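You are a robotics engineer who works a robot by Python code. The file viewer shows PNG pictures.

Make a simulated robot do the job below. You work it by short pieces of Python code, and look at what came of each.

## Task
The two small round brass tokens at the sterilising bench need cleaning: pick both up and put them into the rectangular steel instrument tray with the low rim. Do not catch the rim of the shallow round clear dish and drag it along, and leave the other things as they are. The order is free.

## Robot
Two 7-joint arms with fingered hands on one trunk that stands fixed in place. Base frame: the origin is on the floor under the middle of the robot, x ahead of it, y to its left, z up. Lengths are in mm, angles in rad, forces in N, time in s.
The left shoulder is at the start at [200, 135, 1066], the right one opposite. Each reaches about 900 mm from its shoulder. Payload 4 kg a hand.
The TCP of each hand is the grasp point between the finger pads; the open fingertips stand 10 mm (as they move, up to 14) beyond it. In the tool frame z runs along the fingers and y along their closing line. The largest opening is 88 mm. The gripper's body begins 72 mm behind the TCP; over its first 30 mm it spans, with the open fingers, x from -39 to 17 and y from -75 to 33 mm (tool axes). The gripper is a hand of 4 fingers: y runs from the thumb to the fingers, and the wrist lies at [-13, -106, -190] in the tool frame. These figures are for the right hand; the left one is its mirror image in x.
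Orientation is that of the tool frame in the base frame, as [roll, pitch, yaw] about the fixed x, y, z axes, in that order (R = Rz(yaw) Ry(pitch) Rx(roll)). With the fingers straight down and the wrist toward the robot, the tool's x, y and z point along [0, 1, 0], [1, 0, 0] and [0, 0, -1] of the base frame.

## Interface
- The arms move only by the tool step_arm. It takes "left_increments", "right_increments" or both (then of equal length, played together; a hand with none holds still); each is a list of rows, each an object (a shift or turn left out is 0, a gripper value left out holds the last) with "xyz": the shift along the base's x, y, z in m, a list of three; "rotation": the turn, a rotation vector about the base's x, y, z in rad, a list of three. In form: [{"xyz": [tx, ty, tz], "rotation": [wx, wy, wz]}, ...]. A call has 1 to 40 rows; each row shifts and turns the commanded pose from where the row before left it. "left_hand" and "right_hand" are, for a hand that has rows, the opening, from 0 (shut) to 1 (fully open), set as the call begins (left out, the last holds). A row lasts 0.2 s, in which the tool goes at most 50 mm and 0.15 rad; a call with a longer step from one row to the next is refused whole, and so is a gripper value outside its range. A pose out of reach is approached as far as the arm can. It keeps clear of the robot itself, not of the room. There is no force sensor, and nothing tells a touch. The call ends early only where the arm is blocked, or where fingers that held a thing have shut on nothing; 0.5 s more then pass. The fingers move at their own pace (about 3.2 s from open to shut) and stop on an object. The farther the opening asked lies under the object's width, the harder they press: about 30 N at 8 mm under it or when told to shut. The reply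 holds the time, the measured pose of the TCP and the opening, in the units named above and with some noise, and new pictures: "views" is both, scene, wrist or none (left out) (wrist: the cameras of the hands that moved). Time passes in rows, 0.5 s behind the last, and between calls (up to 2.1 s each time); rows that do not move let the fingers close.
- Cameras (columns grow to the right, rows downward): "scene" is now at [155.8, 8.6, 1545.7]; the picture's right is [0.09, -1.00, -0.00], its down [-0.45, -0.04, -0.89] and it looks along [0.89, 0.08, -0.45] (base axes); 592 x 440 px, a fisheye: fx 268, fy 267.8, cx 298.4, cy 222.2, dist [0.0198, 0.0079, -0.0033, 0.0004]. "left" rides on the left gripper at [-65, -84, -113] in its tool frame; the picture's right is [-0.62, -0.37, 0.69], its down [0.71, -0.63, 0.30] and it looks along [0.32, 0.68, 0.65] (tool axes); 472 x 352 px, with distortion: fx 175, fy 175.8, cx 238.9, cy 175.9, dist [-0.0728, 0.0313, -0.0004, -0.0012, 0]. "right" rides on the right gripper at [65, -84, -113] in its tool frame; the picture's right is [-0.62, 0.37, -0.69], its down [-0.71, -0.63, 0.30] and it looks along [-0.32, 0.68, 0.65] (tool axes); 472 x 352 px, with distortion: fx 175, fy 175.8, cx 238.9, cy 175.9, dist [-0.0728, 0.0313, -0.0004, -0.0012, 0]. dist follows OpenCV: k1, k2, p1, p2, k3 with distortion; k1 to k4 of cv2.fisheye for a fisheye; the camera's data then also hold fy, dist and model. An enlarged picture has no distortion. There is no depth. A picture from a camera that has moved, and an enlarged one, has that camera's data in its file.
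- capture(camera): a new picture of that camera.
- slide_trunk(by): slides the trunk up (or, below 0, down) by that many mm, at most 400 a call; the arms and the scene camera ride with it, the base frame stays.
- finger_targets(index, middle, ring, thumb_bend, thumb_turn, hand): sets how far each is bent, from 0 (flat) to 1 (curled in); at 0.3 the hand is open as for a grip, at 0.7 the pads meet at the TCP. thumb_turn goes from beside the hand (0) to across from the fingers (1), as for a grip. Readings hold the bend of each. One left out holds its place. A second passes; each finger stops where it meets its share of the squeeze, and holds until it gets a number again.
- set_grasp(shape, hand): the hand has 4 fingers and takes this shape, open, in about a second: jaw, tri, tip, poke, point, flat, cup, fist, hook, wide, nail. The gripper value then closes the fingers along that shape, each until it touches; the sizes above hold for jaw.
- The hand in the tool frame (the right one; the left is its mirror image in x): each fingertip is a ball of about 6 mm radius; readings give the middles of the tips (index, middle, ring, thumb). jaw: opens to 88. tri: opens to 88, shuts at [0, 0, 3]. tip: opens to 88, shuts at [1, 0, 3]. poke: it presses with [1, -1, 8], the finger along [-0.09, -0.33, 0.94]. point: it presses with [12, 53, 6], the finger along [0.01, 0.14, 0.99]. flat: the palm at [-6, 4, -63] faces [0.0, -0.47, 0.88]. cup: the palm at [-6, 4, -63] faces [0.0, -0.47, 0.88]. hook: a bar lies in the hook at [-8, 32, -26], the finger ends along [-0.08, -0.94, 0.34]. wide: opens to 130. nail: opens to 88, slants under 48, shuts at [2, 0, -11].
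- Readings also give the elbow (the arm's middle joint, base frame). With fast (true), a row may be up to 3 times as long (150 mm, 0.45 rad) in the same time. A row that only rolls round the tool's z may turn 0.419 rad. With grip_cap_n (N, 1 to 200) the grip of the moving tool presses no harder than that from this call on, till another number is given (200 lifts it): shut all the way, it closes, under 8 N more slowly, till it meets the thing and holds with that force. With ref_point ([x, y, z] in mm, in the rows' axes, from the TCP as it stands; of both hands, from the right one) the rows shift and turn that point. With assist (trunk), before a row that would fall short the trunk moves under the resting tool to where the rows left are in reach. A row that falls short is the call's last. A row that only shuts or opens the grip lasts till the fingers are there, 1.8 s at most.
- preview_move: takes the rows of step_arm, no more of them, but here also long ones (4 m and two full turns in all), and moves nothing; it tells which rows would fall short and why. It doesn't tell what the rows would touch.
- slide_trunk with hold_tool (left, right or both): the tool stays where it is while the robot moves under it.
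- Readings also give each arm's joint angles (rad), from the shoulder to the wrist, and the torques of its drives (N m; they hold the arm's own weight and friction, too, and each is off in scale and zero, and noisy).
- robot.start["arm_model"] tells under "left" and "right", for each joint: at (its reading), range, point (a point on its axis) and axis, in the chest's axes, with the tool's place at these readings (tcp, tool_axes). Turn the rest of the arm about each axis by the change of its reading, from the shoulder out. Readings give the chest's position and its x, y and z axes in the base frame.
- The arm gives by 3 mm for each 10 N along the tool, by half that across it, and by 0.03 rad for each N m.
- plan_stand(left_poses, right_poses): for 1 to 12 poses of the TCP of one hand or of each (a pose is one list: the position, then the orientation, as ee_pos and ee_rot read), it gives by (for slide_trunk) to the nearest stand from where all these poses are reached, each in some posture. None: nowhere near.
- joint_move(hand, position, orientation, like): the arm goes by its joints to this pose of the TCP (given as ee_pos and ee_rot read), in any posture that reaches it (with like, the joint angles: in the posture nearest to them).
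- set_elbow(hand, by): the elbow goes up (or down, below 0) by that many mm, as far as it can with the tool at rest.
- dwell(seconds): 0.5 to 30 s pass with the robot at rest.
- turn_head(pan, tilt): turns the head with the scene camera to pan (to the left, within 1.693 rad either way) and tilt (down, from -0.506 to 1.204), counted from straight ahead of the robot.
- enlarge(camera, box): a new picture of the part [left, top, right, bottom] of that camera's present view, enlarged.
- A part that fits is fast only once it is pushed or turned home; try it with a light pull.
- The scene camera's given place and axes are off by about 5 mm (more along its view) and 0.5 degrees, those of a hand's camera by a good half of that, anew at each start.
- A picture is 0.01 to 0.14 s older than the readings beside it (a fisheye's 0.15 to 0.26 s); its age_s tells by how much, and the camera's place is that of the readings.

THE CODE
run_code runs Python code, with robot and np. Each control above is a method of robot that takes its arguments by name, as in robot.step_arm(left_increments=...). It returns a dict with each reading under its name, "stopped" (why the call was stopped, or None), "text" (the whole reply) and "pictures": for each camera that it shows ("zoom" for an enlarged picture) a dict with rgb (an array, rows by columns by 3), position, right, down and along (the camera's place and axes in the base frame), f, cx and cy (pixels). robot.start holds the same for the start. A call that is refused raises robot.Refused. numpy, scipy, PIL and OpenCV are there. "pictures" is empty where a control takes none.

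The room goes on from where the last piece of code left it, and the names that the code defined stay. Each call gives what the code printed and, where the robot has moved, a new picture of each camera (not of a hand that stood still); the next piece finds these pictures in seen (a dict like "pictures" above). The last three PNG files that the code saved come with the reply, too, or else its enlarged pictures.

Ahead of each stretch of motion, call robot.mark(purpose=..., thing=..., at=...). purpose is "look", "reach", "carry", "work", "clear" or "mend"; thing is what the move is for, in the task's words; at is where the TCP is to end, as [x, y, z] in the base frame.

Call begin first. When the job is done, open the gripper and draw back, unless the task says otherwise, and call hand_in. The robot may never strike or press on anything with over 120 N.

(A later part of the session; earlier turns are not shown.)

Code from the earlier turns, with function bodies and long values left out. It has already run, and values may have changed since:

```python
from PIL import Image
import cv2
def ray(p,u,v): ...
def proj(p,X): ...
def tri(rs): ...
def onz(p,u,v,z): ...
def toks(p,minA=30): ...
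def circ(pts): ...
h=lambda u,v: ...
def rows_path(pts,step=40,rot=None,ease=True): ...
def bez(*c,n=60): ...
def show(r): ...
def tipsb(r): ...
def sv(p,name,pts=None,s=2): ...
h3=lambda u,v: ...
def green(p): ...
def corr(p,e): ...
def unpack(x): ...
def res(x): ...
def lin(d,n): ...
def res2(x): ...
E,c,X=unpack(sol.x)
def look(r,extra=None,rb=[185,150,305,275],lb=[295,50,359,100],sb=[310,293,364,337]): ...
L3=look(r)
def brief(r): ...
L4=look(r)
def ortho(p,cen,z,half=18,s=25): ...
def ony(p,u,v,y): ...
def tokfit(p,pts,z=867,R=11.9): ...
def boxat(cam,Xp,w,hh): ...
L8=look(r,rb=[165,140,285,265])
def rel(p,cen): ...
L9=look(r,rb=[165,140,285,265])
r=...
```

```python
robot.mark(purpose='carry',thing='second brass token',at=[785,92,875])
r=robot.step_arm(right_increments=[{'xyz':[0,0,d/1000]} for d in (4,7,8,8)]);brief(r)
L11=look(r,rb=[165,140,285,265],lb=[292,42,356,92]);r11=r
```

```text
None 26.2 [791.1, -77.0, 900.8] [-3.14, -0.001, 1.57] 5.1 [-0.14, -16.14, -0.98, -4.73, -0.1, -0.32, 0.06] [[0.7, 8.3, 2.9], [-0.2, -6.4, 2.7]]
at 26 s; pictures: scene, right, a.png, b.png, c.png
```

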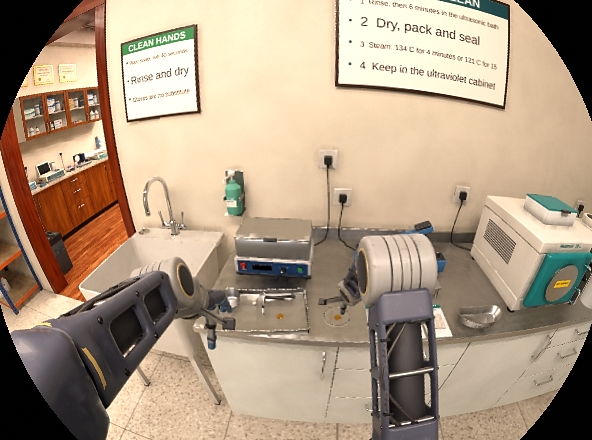

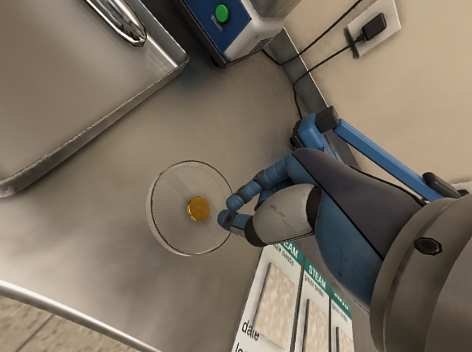

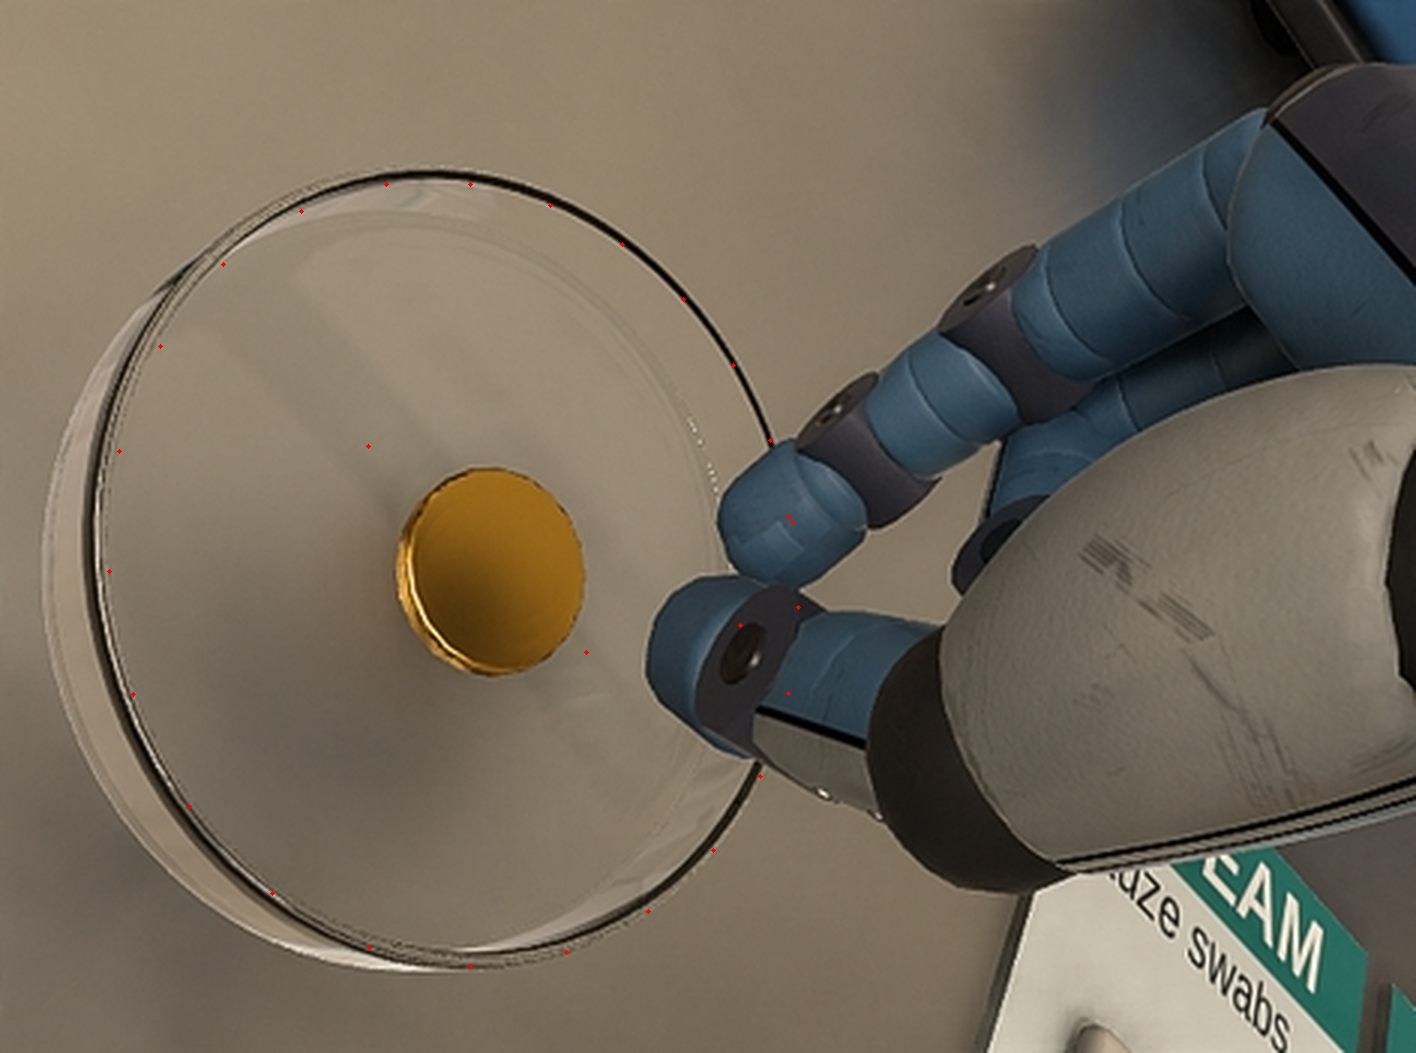

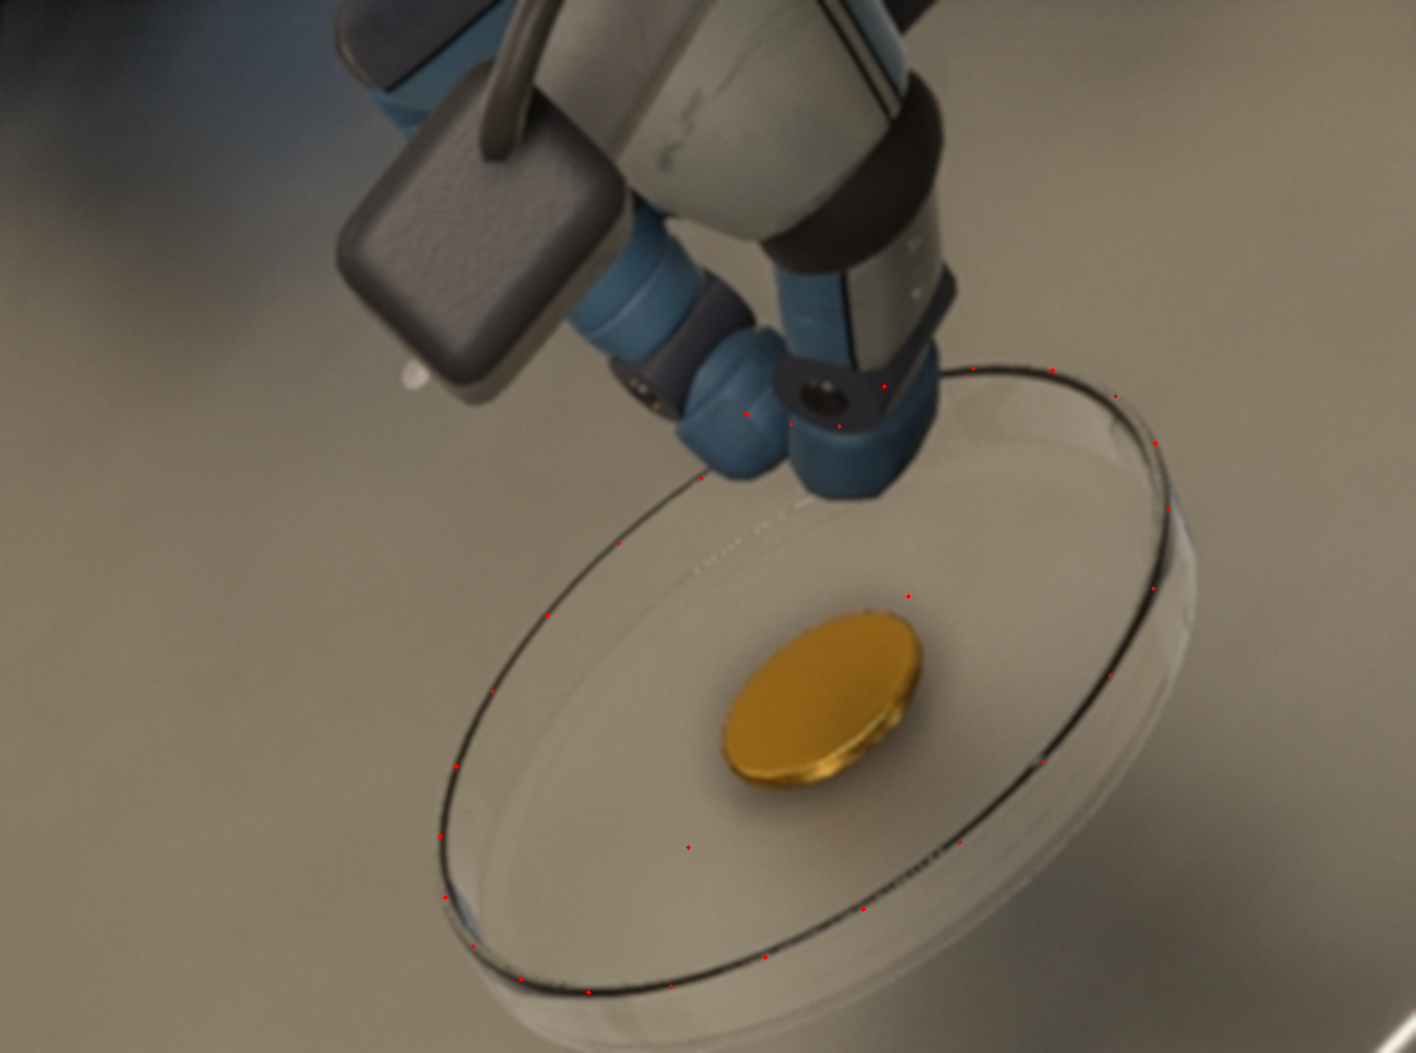

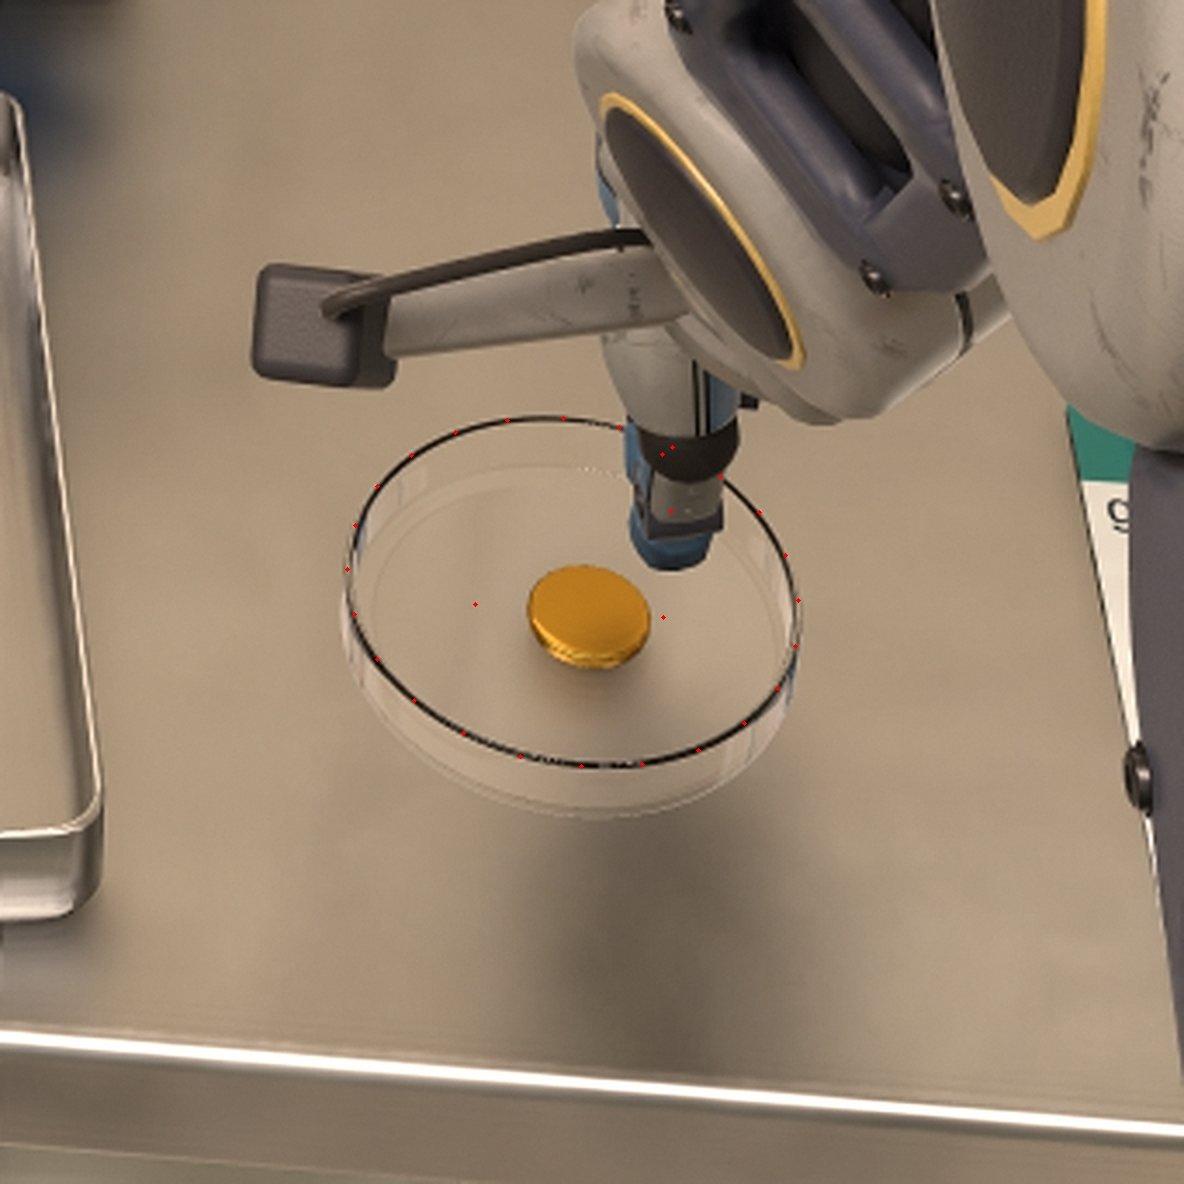

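```python
b1=onz(L11[2],*h(589,611),867.2);b2=onz(L11[1],*h3(820,695),867.2);print(b1,b2)
X['B']=(b1+b2)/2
rr=rel(L11[0],X['B']);print(rr,rr[0]+L11[0]['position'])
d=np.array([0,0,-19.5]);d[:2]=X['B'][:2]-[787.35,-78.0]+np.array([-1.0,0.2]);print(d)
robot.mark(purpose='mend',thing='second brass token',at=[789,-63,874])
n=7;t=np.linspace(0,1,n+1);s=3*t**2-2*t**3;t2_=np.clip(t*1.4,0,1);s2=3*t2_**2-2*t2_**3
Q=np.c_[s2*d[0],s2*d[1],s*d[2]]
r=robot.step_arm(right_increments=[{'xyz':(q/1000).tolist()} for q in np.diff(Q,axis=0)],right_hand=33/88);brief(r)
L12=look(r,rb=[165,140,285,265]);r12=r
a,b=rel(L12[0],X['B']);print(a,b,a*12.449/b)
```

```text
[787.679 -63.837 867.2  ] [787.483 -63.905 867.2  ]
(array([  81.192,  -53.146, -148.112]), np.float64(12.468614700682034)) [787.727 -62.89  866.   ]
[ -0.769  14.329 -19.5  ]
None 27.8 [789.0, -62.2, 883.0] [-3.14, -0.001, 1.57] 31.5 [-0.79, -16.07, -1.74, -4.64, -0.04, -0.49, 0.13] [[-0.2, 22.3, 4.0], [0.3, -23.4, 2.1]]
[  81.781  -66.969 -129.511] 12.455837844811258 [  81.736  -66.932 -129.44 ]
at 28 s; pictures: scene, right, a.png, b.png, c.png
```

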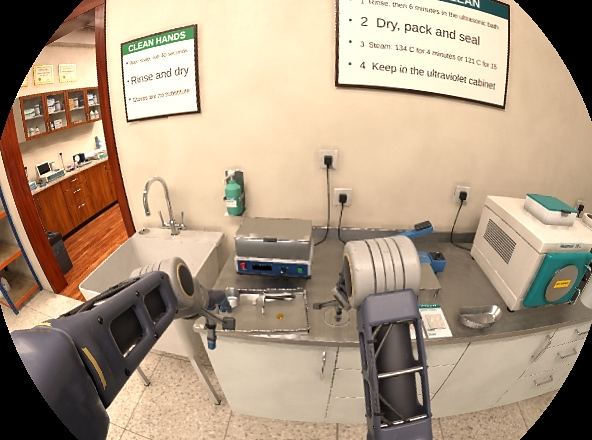

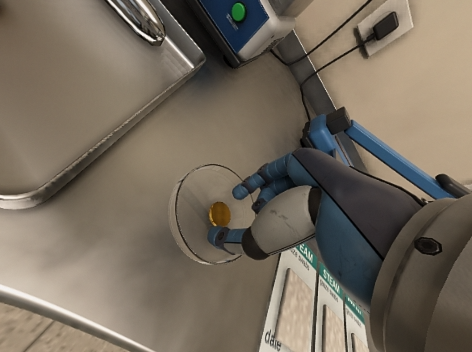

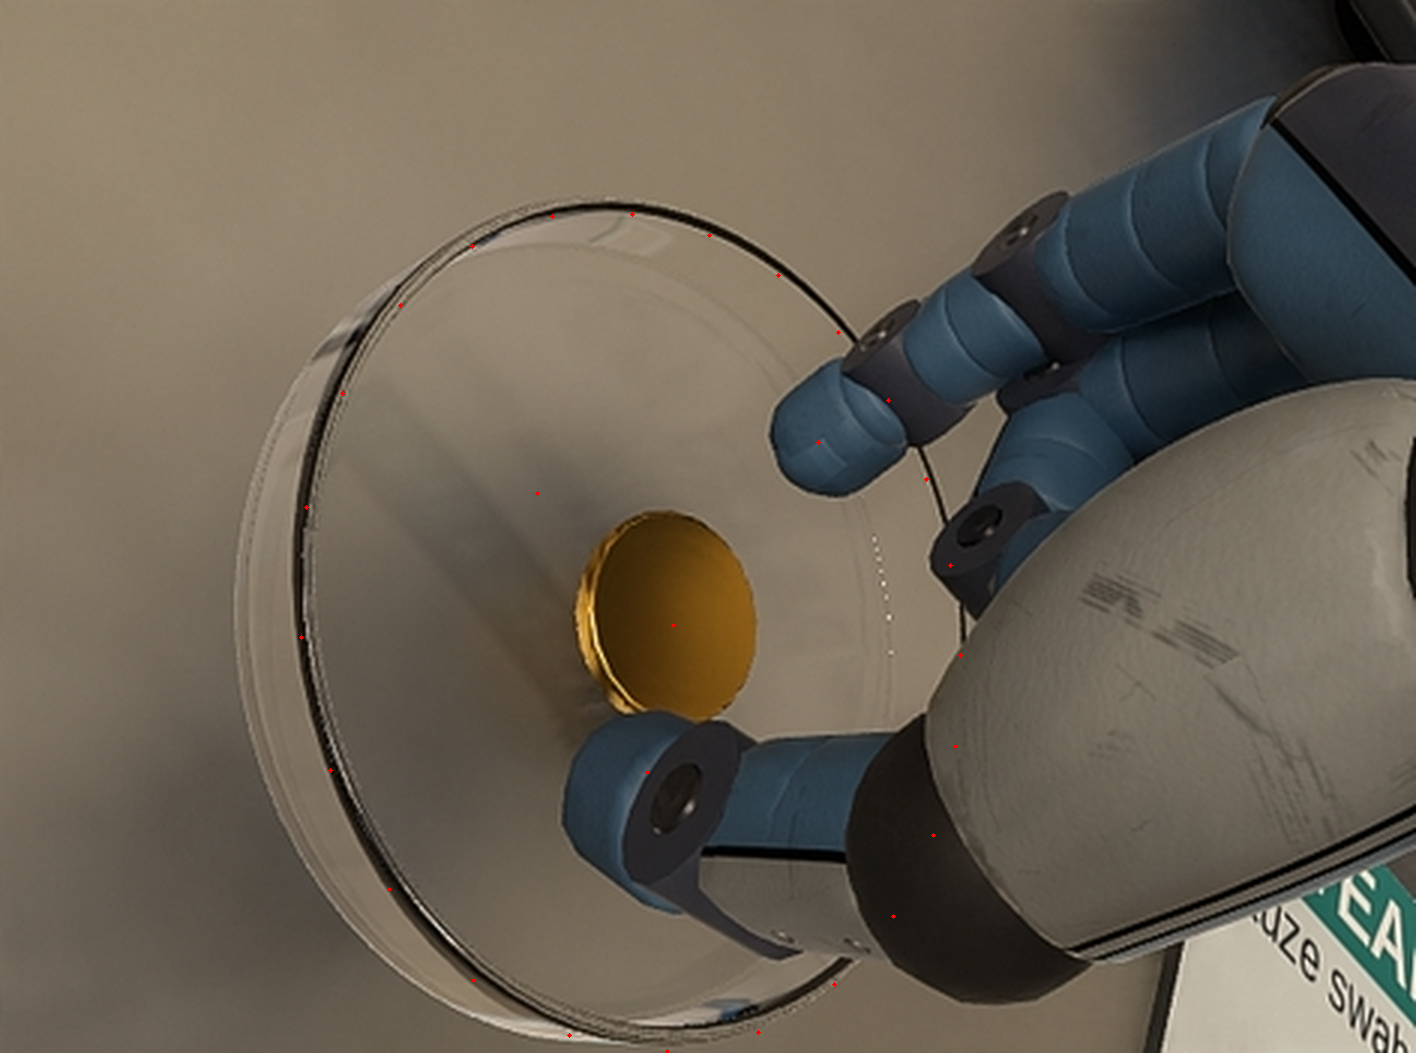

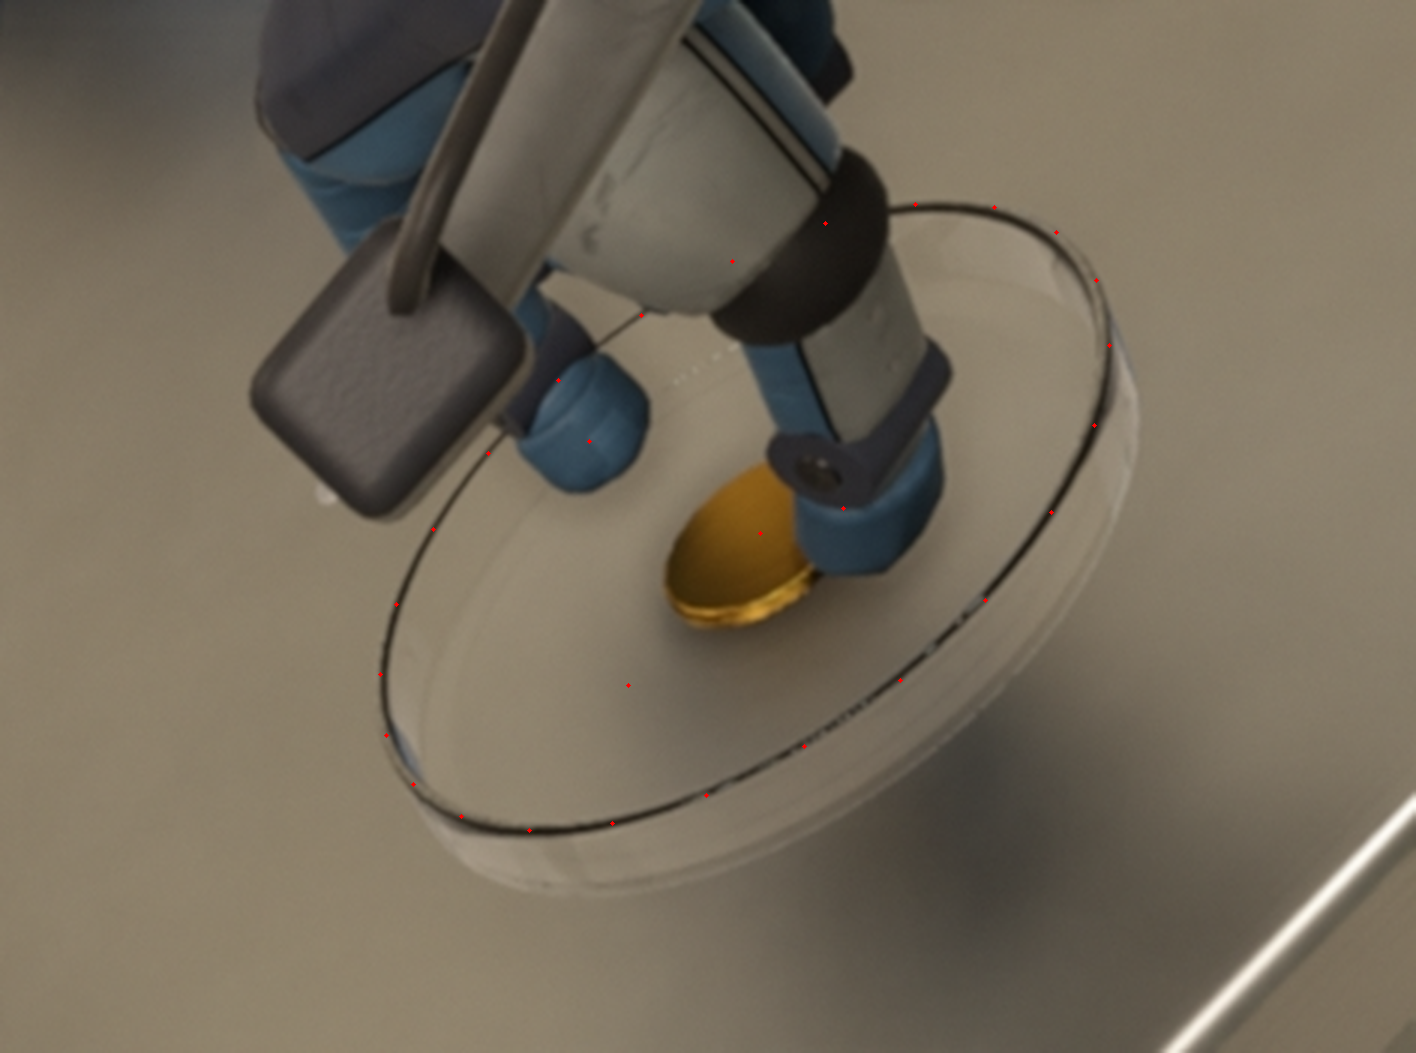

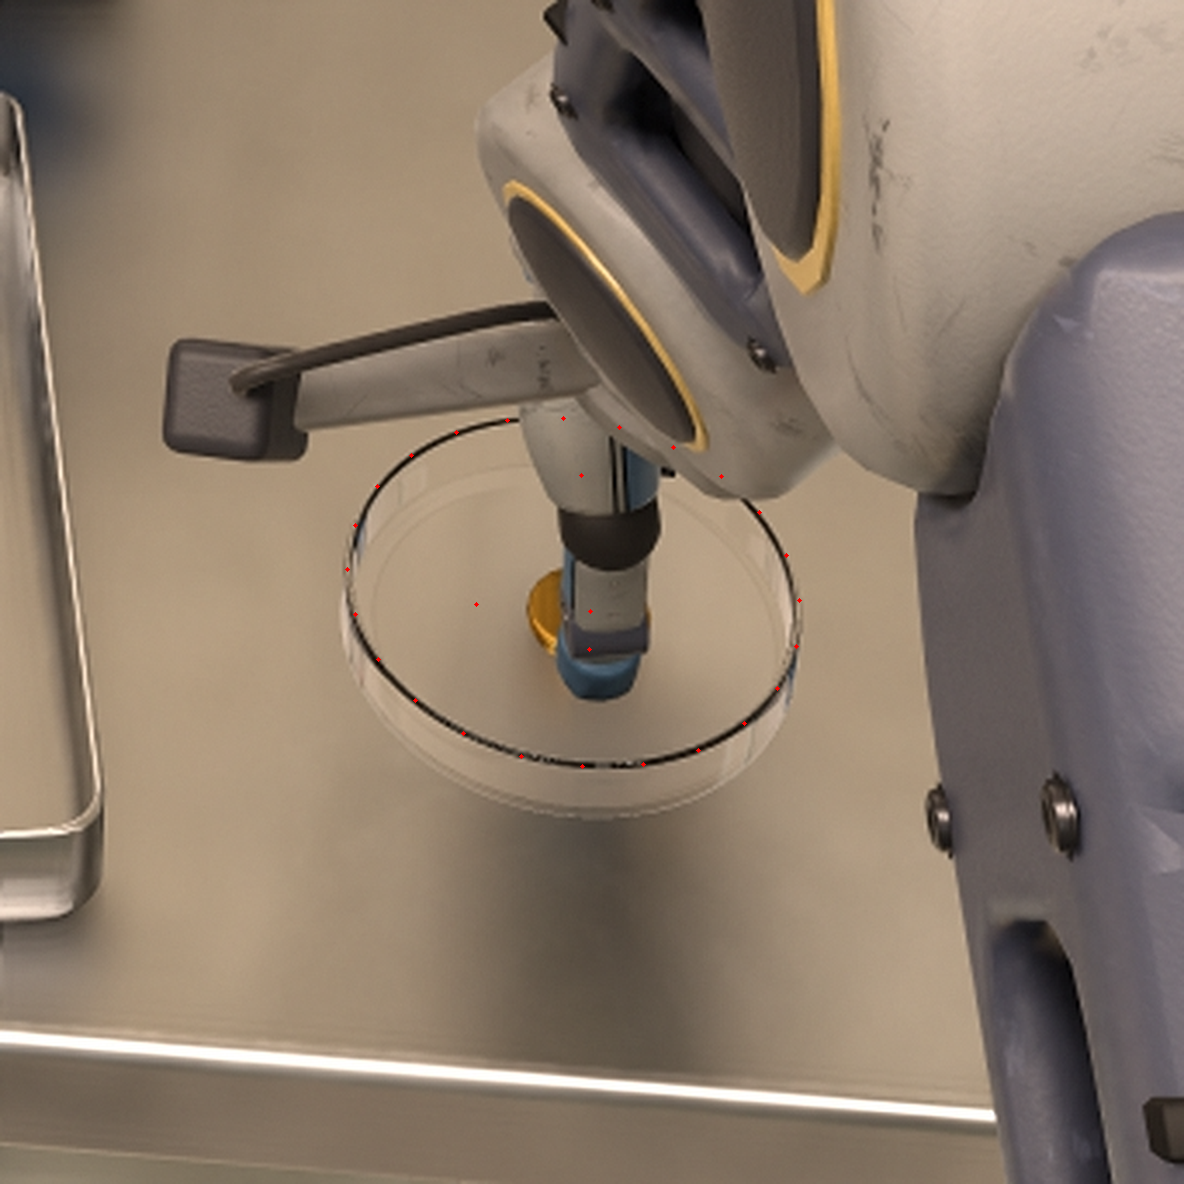

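```python
r=robot.step_arm(right_increments=lin([-0.4,-0.5,-9.7],4));brief(r)
L13=look(r);r13=r
a,b=rel(L13[0],X['B']);print(a,b,a*12.449/b)
Image.fromarray(np.dstack([L4[0]['rgb'][...,2],L13[0]['rgb'][...,2],L13[0]['rgb'][...,2]])).resize((1416,1053),Image.LANCZOS).save('b.png')
```

```text
None 29.0 [789.4, -63.6, 874.9] [3.139, -0.003, 1.57] 32.0 [-0.77, -12.87, -1.77, -3.02, -0.1, 0.06, 0.05] [[0.3, 21.2, 3.2], [0.3, -23.4, 2.1]]
[  82.61   -66.698 -120.924] 12.604529309489612 [  81.591  -65.875 -119.432]
at 29 s; pictures: scene, right, a.png, c.png, b.png
```

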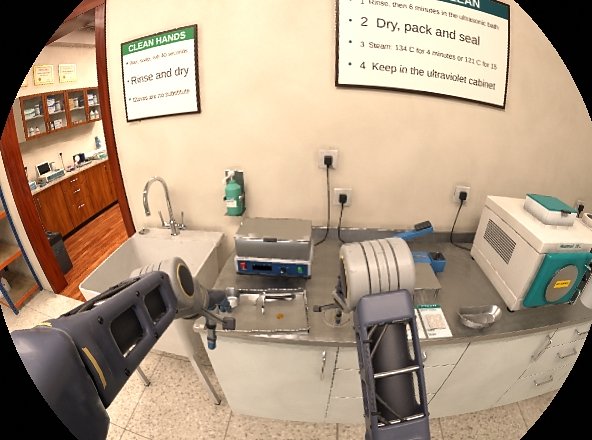

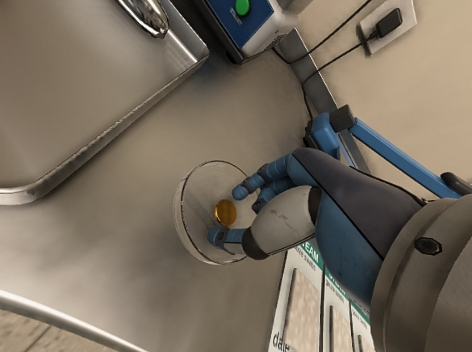

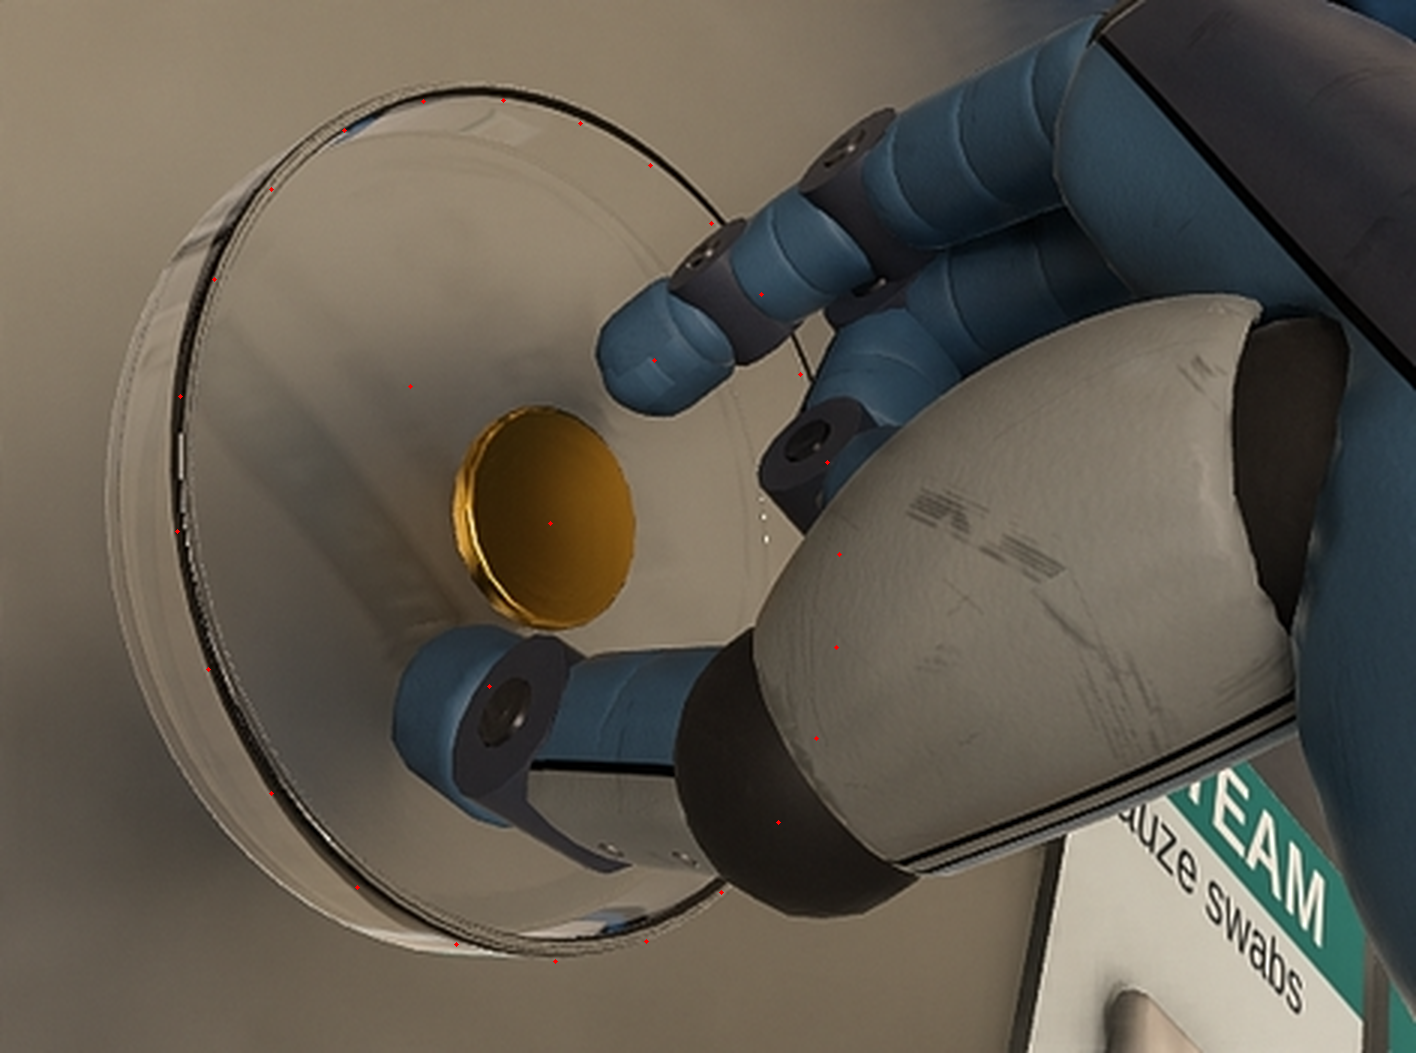

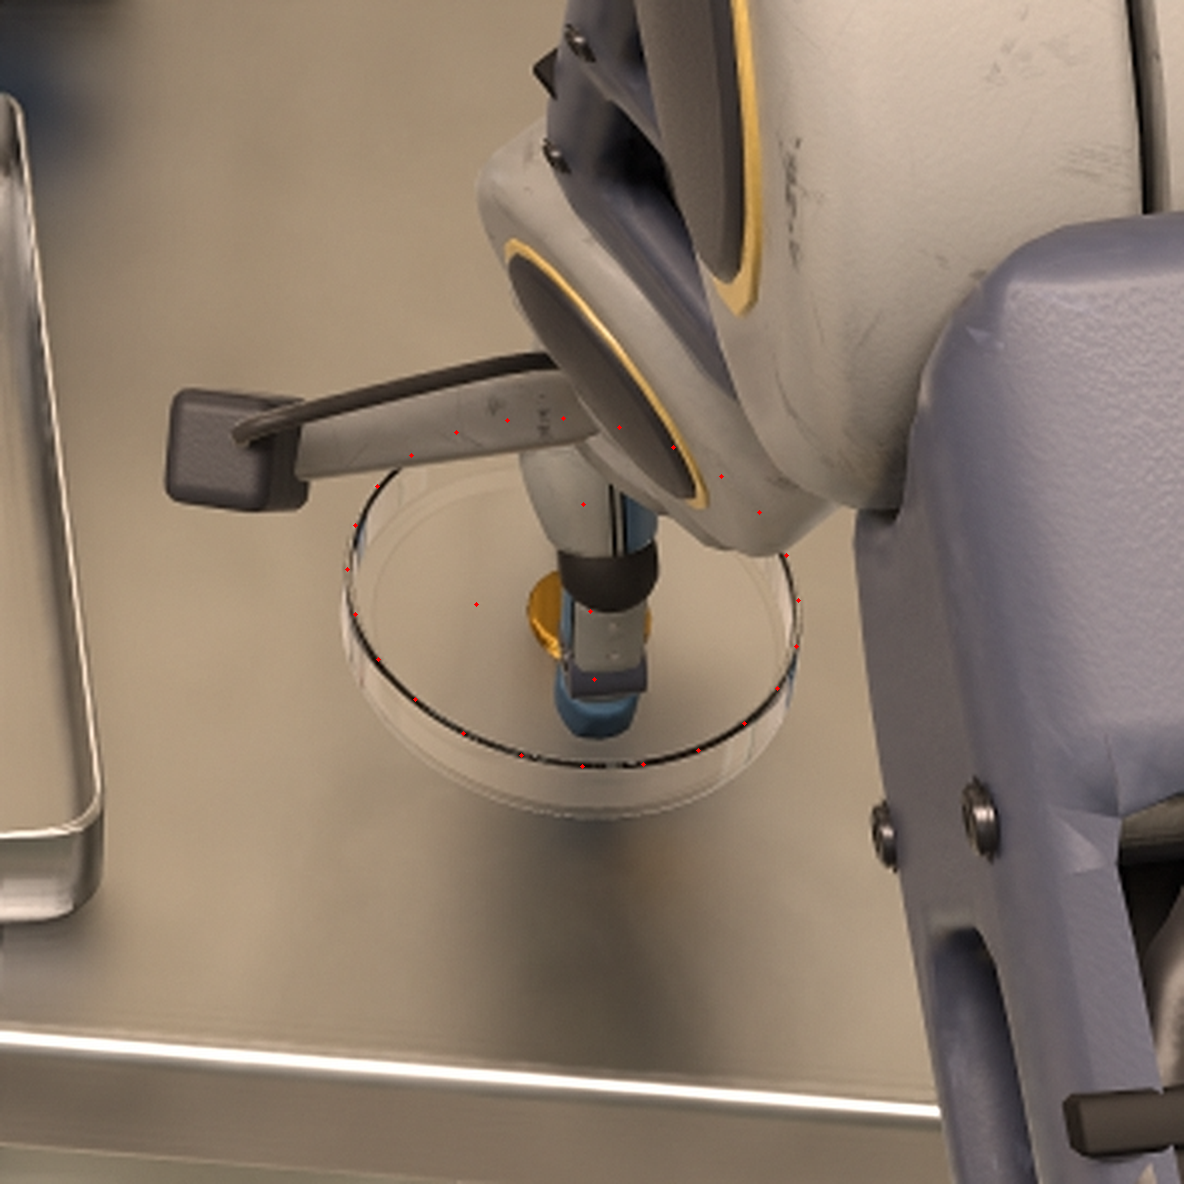

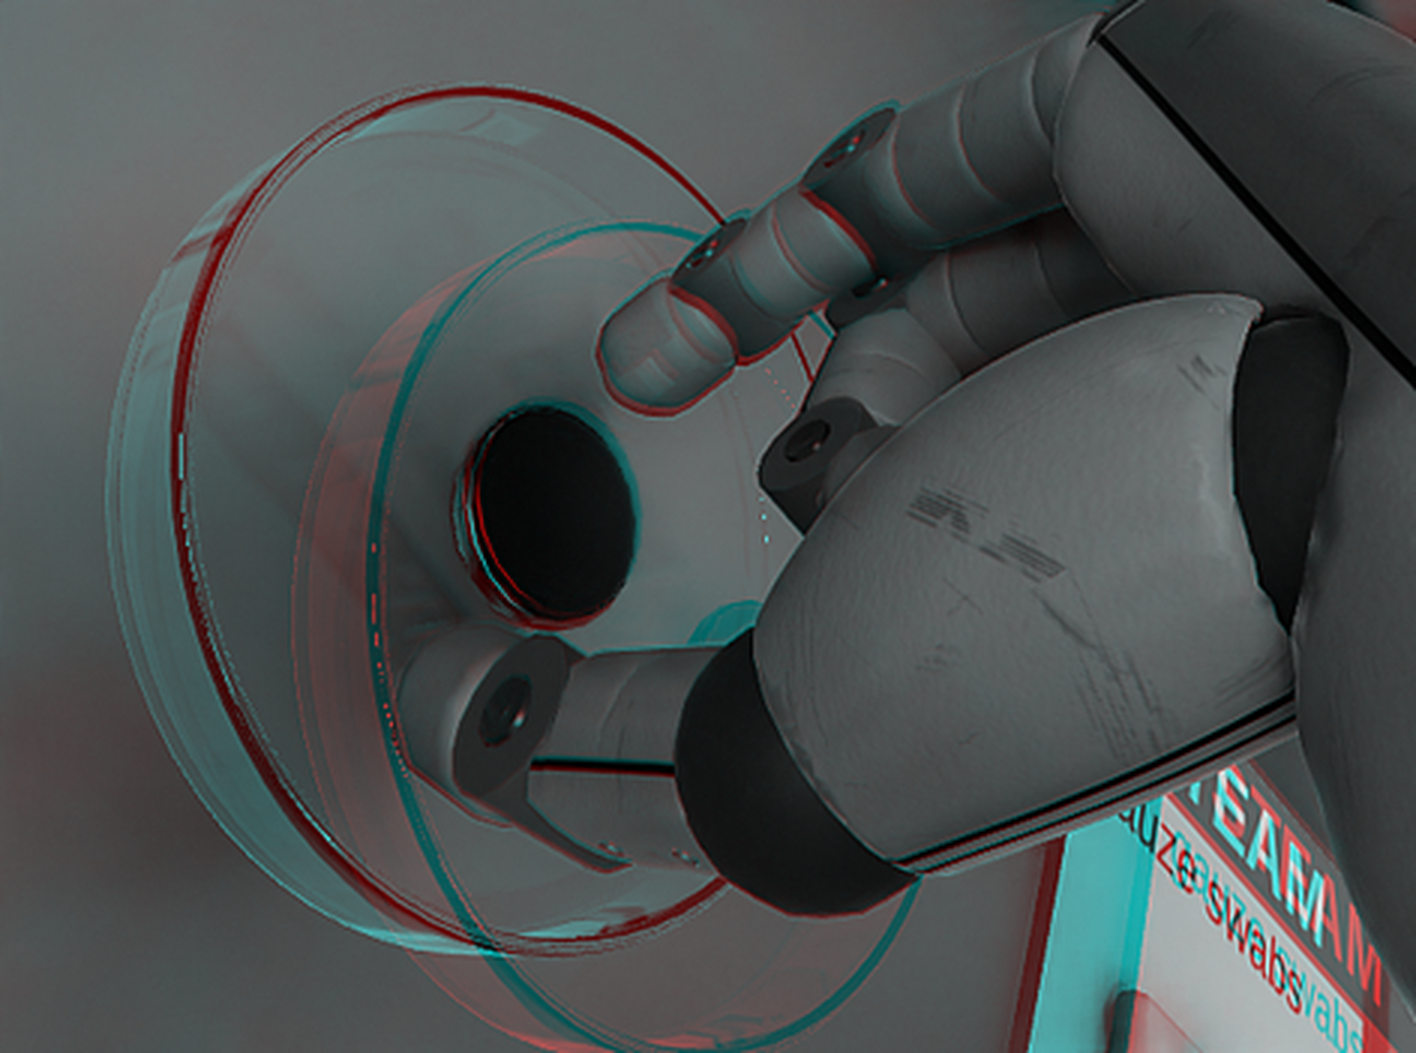

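```python
r=robot.step_arm(right_increments=[{'xyz':[0,0,0]}],right_hand=0,grip_cap_n=5);brief(r)
L14=look(r);r14=r
```

```text
None 30.7 [789.6, -63.3, 875.3] [3.141, -0.003, 1.57] 12.4 [-0.05, -12.7, -0.91, -2.55, -0.22, 0.33, -0.01] [[0.6, 10.1, 3.3], [-0.1, -12.3, 2.1]]
at 31 s; pictures: scene, right, a.png, b.png, c.png
```

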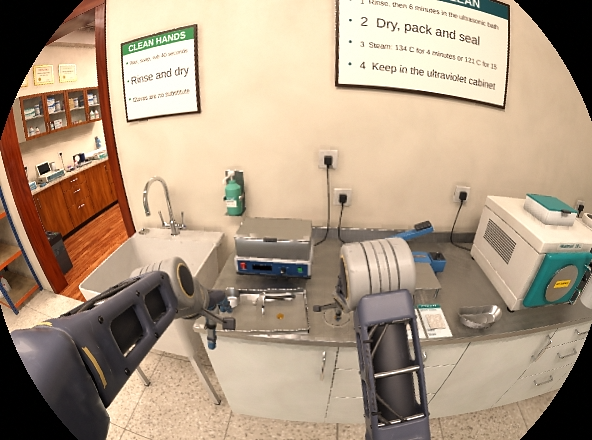

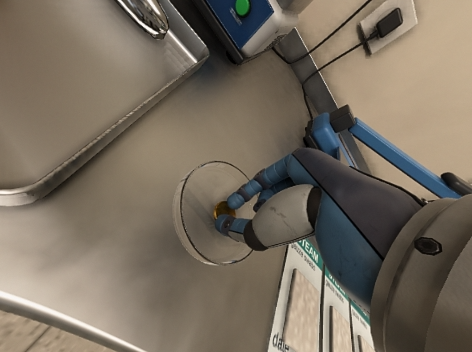

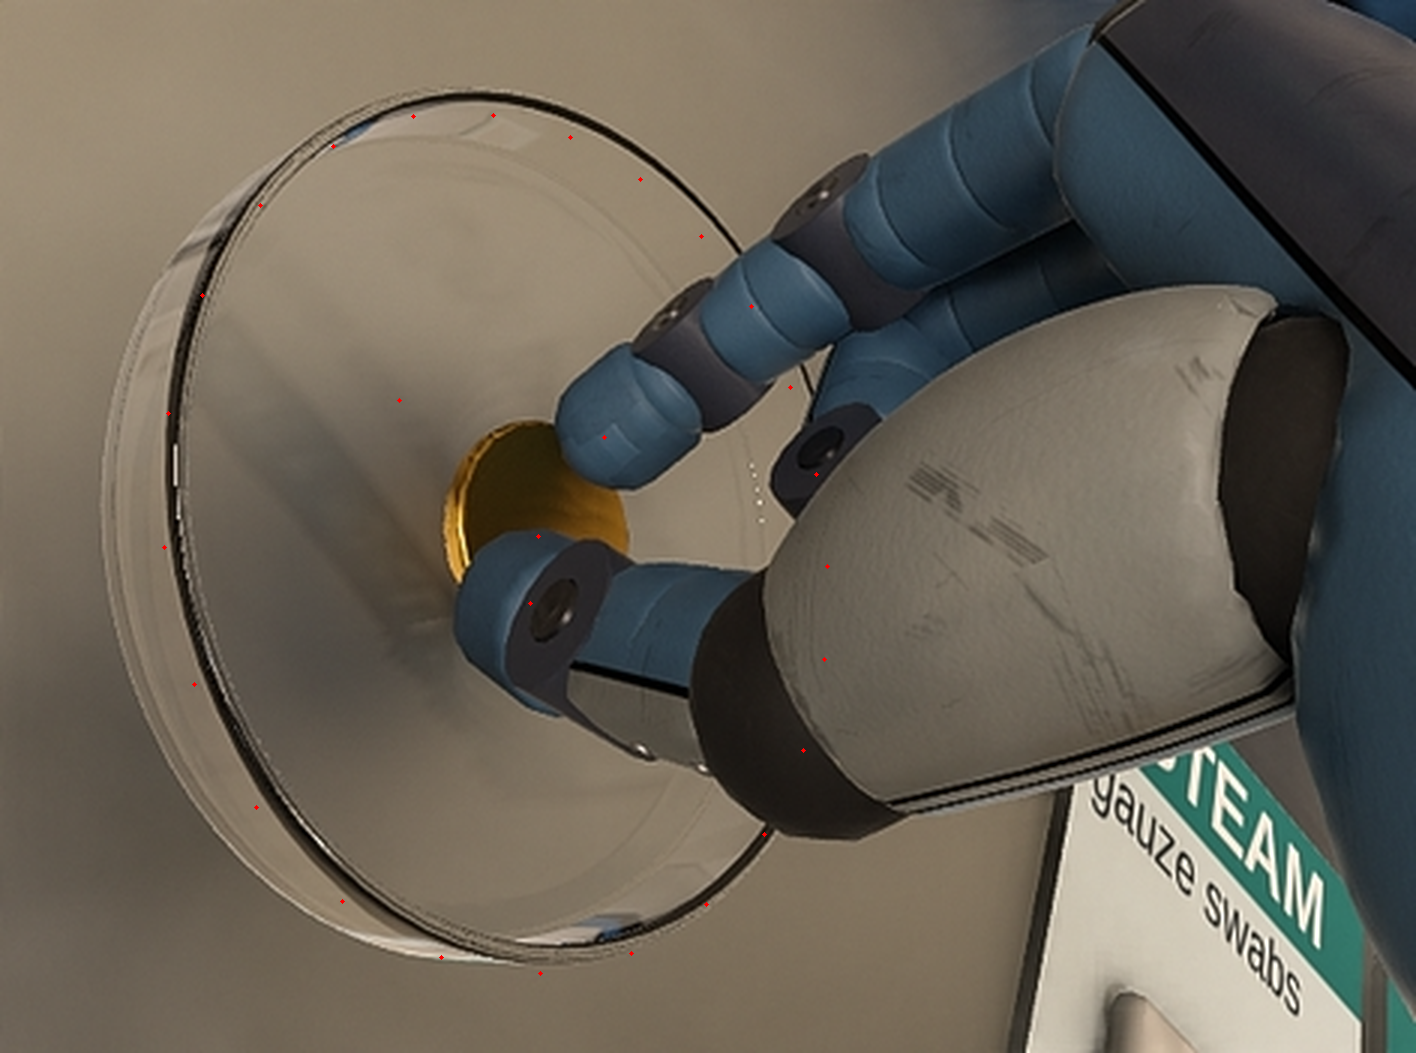

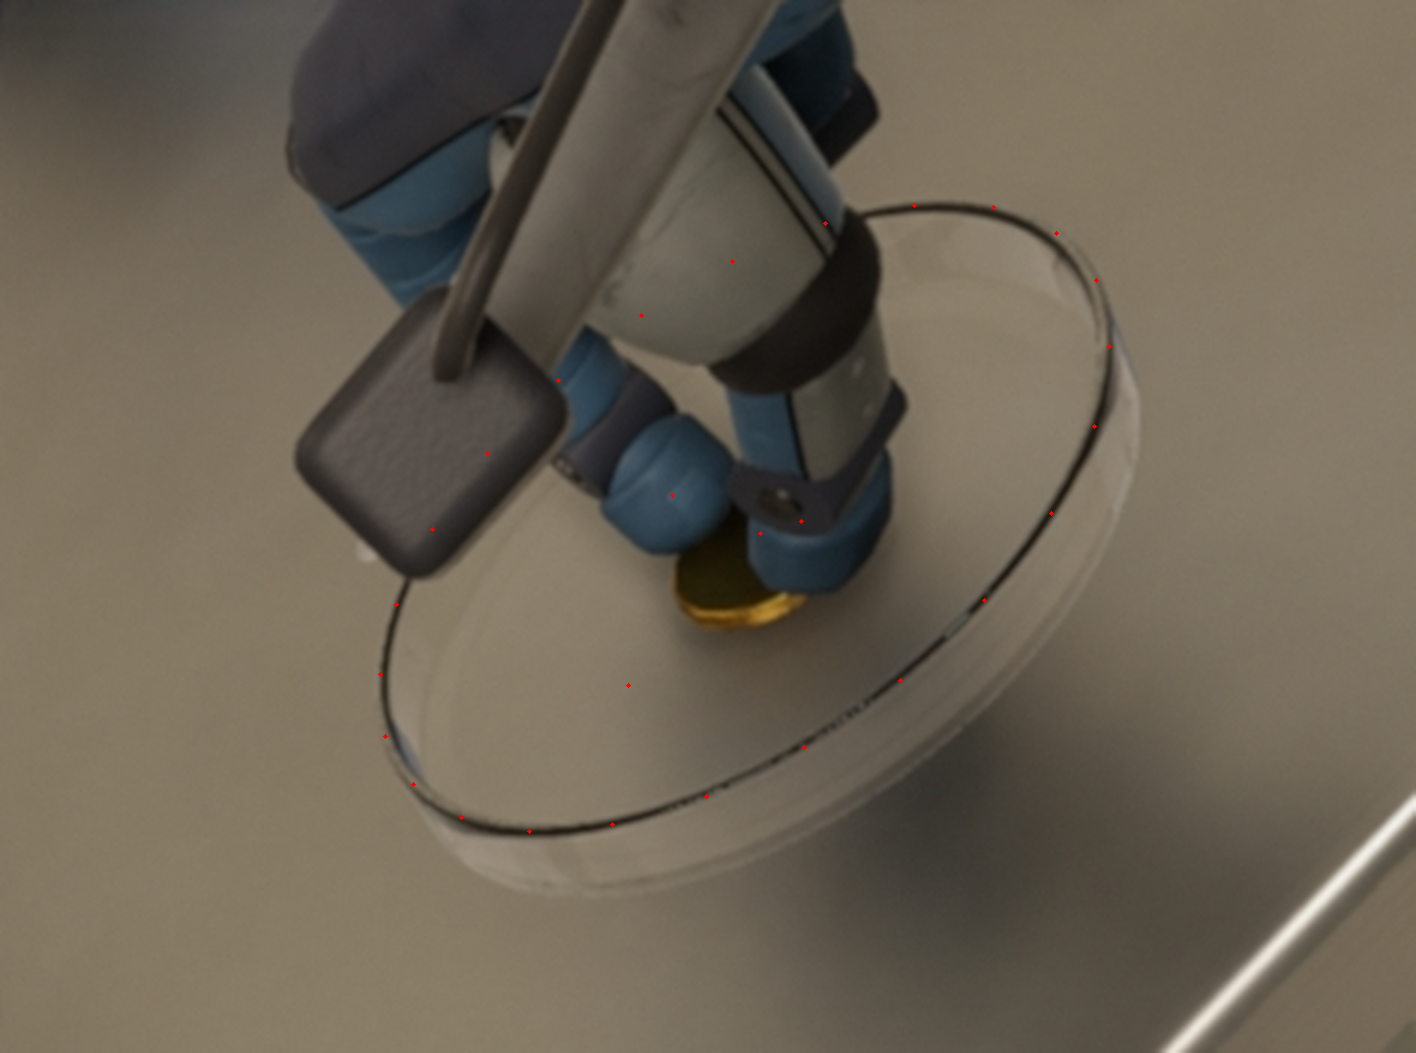

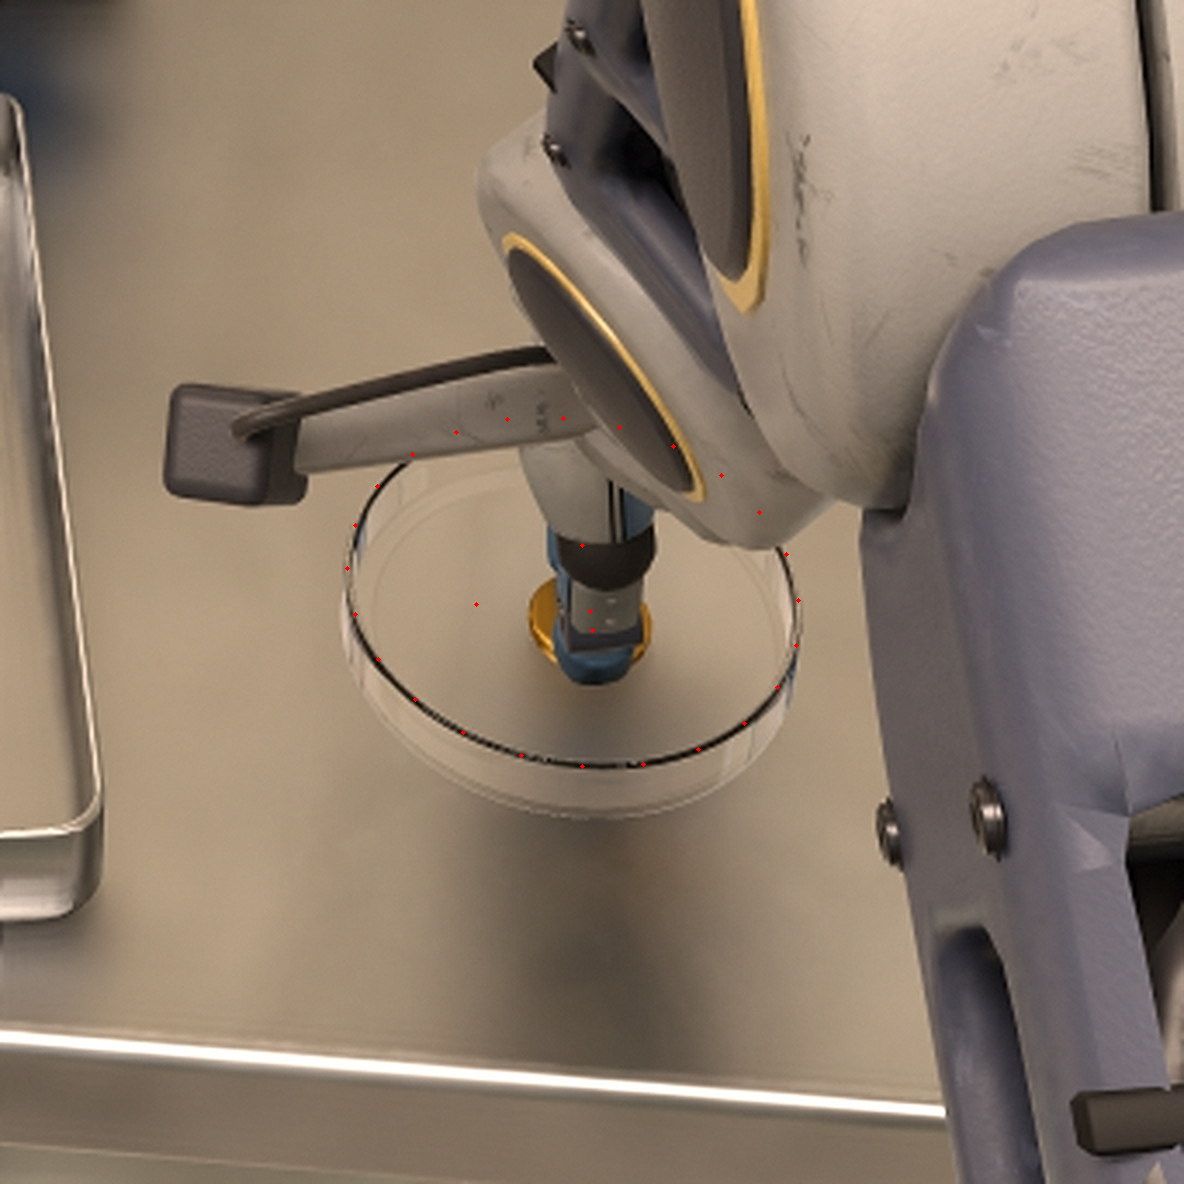

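```python
robot.mark(purpose='carry',thing='second brass token',at=[785,92,875])
r=robot.step_arm(right_increments=[{'xyz':[0,0,d/1000]} for d in (4,7,8,8,8)]);brief(r)
L15=look(r,lb=[290,42,354,92]);r15=r
```

```text
None 32.2 [788.1, -61.8, 904.6] [-3.139, 0.001, 1.57] 15.0 [-0.17, -15.63, -1.29, -5.6, -0.1, -0.4, 0.07] [[-0.4, 8.2, 2.5], [-0.1, -12.3, 2.1]]
at 32 s; pictures: scene, right, a.png, b.png, c.png
```

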